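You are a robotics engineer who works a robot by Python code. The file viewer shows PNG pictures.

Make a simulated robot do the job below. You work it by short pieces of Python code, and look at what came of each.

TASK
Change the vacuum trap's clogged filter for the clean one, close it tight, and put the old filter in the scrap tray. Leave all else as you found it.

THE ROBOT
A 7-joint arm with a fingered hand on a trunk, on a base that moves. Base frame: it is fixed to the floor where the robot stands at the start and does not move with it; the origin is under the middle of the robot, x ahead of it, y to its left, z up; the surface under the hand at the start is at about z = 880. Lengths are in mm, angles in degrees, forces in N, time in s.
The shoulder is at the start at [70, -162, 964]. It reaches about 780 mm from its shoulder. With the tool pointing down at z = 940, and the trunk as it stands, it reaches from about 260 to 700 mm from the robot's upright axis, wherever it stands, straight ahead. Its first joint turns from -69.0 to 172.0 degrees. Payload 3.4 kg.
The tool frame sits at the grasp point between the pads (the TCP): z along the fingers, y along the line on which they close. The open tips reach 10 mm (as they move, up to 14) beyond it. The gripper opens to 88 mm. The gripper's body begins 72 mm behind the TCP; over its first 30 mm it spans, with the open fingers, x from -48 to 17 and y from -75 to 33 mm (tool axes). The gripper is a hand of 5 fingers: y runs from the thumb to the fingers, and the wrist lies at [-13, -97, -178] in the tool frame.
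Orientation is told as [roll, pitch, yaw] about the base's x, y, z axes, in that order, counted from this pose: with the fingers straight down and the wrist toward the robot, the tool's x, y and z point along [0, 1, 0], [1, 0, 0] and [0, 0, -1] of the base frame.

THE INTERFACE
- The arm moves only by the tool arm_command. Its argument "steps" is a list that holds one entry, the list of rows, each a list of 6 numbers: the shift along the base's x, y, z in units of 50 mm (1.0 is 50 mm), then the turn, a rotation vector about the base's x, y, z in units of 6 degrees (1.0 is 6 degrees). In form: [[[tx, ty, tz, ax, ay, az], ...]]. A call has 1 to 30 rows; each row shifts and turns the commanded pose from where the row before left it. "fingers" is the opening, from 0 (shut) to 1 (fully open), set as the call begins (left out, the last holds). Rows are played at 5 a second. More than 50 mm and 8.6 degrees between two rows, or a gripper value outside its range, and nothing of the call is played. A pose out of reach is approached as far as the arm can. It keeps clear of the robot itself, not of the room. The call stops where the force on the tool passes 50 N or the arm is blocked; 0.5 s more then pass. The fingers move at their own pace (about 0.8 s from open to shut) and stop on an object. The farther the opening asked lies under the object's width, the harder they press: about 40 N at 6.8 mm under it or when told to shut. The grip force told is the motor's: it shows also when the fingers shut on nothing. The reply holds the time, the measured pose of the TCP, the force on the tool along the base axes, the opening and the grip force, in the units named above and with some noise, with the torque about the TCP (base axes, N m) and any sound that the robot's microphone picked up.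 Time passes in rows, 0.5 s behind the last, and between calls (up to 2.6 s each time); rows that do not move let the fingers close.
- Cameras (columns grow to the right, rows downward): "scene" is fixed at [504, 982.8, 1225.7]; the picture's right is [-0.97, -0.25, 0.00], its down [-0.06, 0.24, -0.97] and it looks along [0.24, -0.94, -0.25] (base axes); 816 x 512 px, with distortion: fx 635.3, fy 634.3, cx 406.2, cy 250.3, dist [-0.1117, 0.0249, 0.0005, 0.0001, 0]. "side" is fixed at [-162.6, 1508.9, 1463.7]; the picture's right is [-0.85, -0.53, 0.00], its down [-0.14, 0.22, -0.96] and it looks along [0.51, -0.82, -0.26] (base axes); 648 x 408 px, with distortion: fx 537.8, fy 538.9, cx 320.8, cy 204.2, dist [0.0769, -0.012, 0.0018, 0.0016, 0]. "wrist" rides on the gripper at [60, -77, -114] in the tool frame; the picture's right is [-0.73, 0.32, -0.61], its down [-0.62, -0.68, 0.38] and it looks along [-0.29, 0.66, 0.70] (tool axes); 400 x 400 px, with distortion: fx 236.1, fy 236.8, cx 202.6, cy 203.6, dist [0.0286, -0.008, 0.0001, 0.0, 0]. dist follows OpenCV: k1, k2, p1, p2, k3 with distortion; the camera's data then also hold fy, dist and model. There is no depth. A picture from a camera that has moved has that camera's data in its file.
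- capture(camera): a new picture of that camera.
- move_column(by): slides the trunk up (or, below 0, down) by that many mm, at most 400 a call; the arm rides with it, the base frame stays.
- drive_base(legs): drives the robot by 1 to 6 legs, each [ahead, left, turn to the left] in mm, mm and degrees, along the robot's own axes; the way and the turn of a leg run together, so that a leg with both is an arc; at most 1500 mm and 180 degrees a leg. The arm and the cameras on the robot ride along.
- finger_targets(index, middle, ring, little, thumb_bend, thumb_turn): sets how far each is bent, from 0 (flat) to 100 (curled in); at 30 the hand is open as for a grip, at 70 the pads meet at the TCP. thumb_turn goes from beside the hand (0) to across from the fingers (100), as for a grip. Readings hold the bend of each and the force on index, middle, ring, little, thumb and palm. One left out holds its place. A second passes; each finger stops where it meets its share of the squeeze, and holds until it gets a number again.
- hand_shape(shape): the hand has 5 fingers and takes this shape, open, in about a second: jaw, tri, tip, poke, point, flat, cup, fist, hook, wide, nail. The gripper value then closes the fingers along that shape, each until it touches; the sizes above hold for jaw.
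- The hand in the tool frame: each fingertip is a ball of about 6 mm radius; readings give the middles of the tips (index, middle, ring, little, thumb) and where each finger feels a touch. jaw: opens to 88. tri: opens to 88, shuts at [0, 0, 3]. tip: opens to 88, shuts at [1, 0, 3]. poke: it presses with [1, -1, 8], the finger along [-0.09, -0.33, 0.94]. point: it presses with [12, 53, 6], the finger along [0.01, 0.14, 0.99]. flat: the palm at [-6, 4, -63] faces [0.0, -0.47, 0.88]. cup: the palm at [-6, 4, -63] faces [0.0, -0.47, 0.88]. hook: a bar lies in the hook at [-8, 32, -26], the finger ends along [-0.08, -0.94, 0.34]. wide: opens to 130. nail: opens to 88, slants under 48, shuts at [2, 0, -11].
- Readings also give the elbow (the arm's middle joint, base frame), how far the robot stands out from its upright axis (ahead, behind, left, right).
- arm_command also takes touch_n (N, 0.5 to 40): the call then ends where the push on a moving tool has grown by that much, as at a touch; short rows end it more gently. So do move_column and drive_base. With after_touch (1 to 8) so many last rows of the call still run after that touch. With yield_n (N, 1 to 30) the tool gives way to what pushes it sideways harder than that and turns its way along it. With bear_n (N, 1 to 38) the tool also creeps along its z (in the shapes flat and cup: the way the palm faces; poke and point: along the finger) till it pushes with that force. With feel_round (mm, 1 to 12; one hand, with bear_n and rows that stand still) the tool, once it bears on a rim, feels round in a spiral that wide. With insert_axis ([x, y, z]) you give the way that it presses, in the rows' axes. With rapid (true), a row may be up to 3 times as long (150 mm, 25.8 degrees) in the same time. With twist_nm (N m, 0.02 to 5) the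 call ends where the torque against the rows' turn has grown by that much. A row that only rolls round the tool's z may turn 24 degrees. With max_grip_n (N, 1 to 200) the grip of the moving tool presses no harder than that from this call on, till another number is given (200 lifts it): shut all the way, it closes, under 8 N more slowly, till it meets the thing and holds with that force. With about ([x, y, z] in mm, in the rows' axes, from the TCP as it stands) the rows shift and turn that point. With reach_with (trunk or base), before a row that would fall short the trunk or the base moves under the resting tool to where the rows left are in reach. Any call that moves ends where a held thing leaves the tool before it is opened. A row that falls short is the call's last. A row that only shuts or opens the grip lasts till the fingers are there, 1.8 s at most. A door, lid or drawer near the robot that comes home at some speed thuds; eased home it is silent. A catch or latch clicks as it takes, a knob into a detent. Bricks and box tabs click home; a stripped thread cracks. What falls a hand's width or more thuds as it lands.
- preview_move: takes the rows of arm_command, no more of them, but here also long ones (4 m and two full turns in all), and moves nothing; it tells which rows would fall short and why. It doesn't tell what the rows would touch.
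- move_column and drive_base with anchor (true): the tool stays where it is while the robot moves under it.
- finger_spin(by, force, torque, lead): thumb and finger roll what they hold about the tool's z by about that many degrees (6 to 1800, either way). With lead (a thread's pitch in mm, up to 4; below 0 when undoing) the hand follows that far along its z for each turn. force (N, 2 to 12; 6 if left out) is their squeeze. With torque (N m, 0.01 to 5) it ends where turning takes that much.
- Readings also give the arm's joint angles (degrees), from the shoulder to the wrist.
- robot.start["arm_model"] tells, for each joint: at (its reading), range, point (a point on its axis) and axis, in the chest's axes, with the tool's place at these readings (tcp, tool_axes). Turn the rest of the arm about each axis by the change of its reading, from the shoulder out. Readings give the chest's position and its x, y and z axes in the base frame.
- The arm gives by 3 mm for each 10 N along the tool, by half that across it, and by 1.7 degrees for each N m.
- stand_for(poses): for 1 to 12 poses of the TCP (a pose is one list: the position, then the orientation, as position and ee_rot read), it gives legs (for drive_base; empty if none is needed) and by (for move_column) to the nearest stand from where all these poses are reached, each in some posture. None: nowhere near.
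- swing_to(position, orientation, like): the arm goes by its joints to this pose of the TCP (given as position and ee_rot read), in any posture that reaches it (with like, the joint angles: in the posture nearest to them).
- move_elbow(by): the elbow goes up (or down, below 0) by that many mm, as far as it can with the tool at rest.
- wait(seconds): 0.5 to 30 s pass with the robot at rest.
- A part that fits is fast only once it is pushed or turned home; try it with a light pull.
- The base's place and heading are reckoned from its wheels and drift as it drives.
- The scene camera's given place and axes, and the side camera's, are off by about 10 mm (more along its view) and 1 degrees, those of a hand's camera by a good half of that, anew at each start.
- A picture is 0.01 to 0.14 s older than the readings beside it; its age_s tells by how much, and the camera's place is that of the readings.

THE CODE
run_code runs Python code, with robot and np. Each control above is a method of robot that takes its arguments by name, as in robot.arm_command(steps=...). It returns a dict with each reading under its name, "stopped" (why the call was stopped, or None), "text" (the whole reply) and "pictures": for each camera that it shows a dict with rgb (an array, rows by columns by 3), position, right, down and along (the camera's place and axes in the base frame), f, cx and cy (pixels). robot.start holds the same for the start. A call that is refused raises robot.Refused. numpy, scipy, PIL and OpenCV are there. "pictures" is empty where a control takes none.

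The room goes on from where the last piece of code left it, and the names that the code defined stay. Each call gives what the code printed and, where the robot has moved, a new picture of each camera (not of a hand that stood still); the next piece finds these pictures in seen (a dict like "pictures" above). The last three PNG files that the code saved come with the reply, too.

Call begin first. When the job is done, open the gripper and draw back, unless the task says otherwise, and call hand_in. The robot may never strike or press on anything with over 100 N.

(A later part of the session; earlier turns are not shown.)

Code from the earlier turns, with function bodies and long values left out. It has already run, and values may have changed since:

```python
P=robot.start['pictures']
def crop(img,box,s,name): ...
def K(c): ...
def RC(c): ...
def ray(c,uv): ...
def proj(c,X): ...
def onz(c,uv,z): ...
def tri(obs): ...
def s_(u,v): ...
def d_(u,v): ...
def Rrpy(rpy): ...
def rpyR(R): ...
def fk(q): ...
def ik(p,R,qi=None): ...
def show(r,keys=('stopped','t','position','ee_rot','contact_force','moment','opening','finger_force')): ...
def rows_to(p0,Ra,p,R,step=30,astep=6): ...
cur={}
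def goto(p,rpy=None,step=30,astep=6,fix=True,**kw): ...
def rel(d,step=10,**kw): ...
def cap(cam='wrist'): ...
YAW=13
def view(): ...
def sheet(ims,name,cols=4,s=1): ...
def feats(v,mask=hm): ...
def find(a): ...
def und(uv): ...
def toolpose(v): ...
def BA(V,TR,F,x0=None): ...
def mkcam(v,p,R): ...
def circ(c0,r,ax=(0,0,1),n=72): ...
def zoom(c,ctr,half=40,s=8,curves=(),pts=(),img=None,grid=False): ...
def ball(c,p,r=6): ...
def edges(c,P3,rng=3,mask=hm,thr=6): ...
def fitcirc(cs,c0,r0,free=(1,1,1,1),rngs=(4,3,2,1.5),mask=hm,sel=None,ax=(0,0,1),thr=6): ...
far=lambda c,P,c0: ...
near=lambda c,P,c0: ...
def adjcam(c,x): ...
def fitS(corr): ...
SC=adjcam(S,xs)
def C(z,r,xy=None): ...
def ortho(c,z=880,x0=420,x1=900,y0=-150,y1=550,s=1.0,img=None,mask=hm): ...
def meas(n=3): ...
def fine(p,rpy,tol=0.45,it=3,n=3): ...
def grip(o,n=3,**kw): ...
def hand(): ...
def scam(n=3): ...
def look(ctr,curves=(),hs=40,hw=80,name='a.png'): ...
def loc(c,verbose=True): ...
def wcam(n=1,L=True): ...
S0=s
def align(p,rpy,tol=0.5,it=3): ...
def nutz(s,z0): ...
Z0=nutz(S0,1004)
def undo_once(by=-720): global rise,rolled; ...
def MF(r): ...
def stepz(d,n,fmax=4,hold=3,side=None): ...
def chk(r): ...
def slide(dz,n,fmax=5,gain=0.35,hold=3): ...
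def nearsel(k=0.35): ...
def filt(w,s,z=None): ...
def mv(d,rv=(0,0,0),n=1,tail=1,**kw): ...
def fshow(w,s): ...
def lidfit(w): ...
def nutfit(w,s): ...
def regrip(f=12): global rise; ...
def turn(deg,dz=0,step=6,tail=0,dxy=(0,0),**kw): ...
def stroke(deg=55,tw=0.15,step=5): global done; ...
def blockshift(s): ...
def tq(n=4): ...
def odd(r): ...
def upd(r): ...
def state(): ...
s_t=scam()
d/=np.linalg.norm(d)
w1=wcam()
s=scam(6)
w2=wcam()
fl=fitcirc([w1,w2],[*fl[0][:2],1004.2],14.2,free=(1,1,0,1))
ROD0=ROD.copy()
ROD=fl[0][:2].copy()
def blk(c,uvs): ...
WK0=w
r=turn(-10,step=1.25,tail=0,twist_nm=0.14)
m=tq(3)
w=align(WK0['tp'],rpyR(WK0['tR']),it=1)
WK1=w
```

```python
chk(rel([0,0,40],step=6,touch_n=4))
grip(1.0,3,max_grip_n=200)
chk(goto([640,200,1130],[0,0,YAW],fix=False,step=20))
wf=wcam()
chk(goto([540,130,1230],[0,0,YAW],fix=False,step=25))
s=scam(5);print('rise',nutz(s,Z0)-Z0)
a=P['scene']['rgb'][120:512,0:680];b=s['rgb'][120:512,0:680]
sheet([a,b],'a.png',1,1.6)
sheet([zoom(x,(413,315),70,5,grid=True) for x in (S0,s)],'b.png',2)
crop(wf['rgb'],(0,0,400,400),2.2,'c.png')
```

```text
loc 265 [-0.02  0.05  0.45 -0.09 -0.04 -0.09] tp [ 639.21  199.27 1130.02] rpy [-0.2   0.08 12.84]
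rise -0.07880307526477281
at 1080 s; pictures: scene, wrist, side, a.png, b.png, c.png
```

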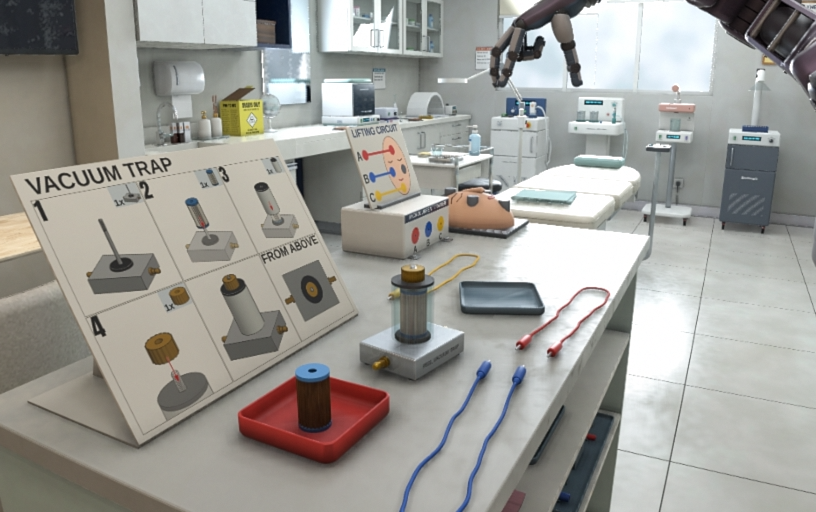

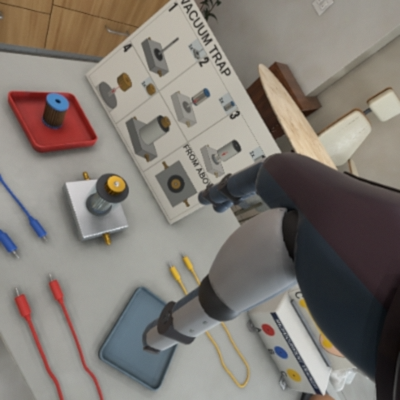

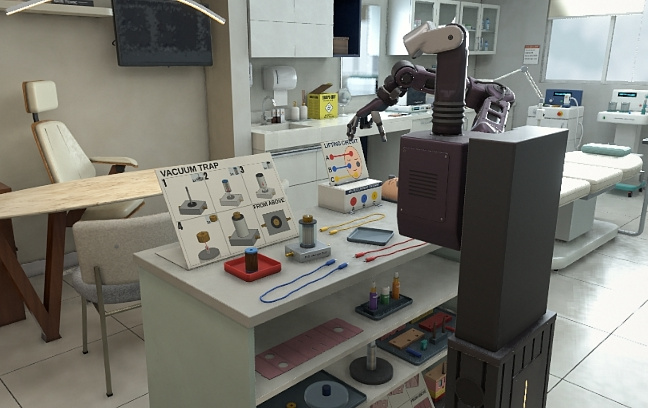

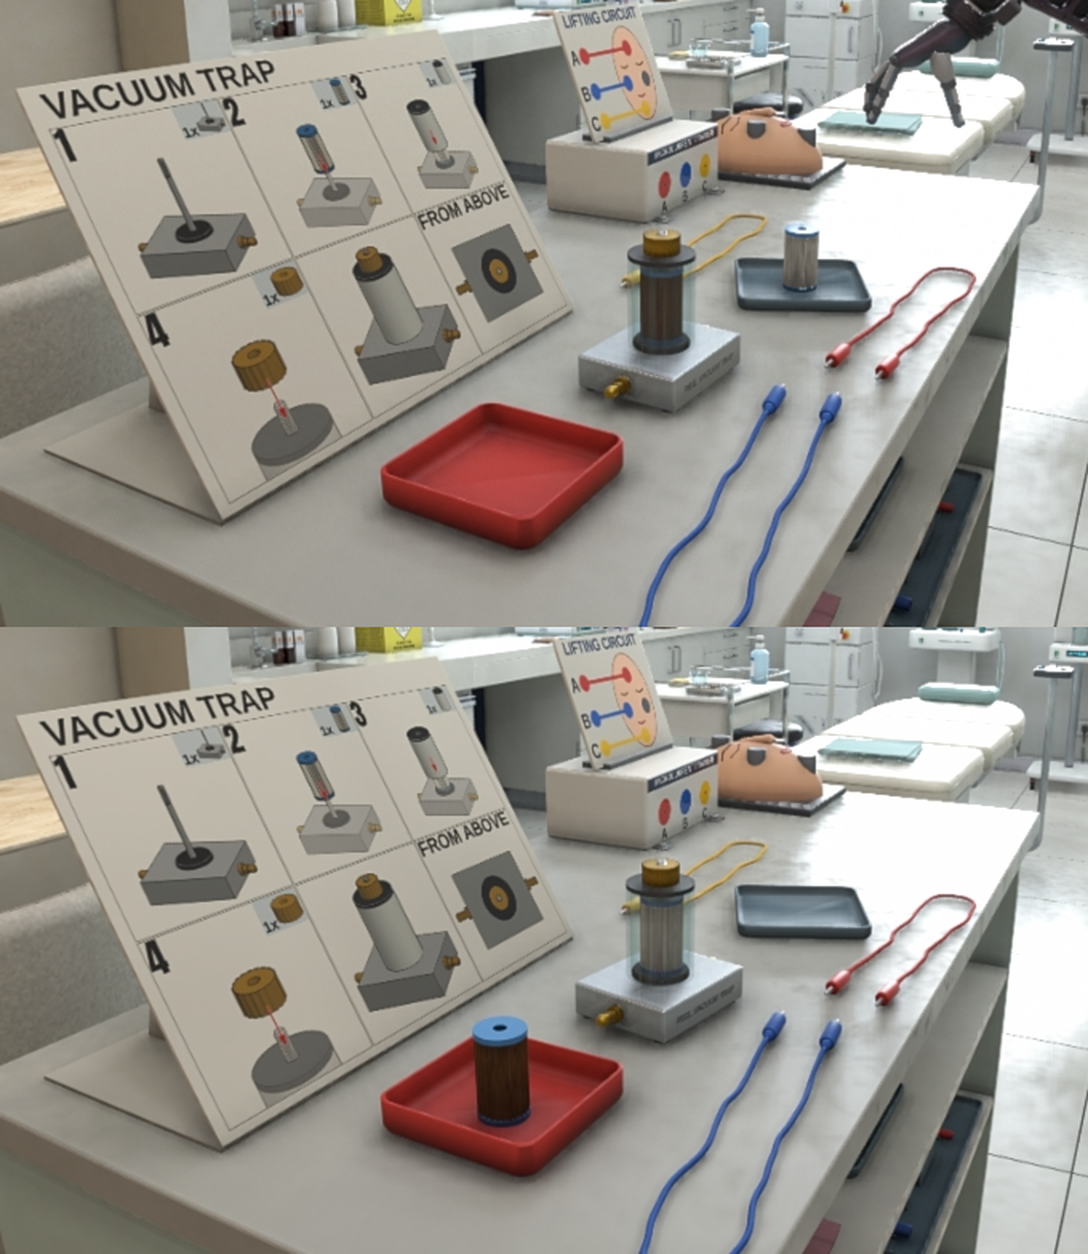

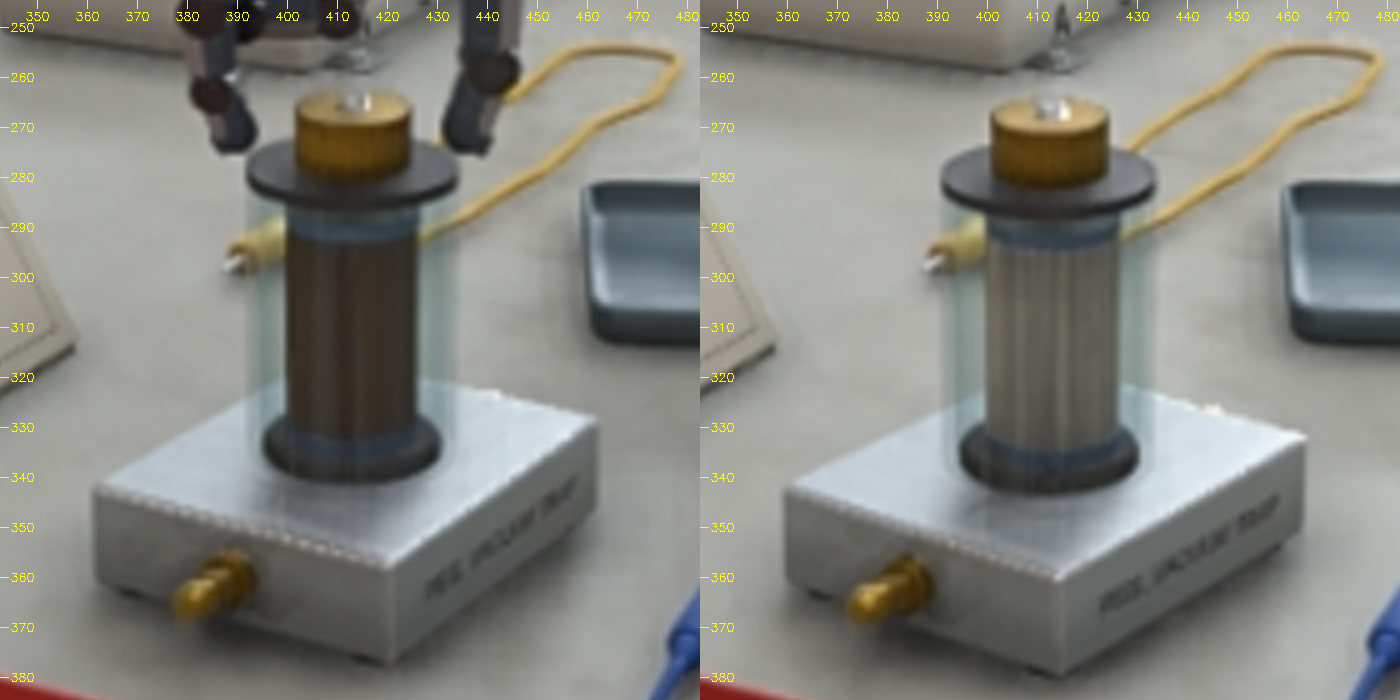

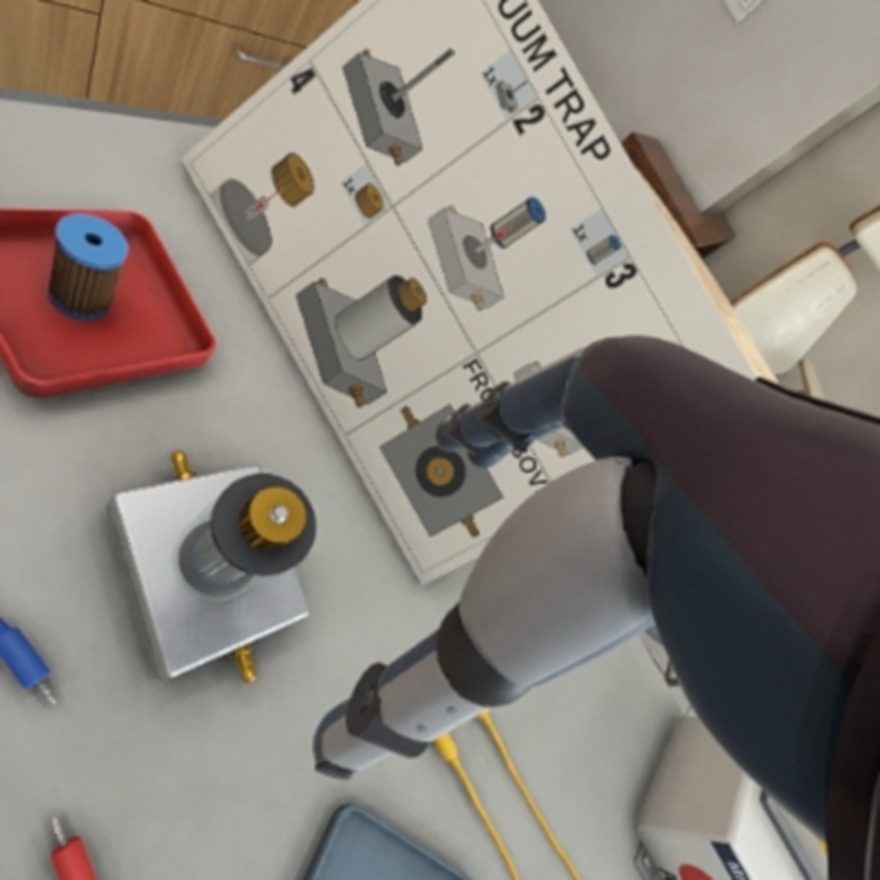

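Request:
hand_in()

```text
Handed in.
```

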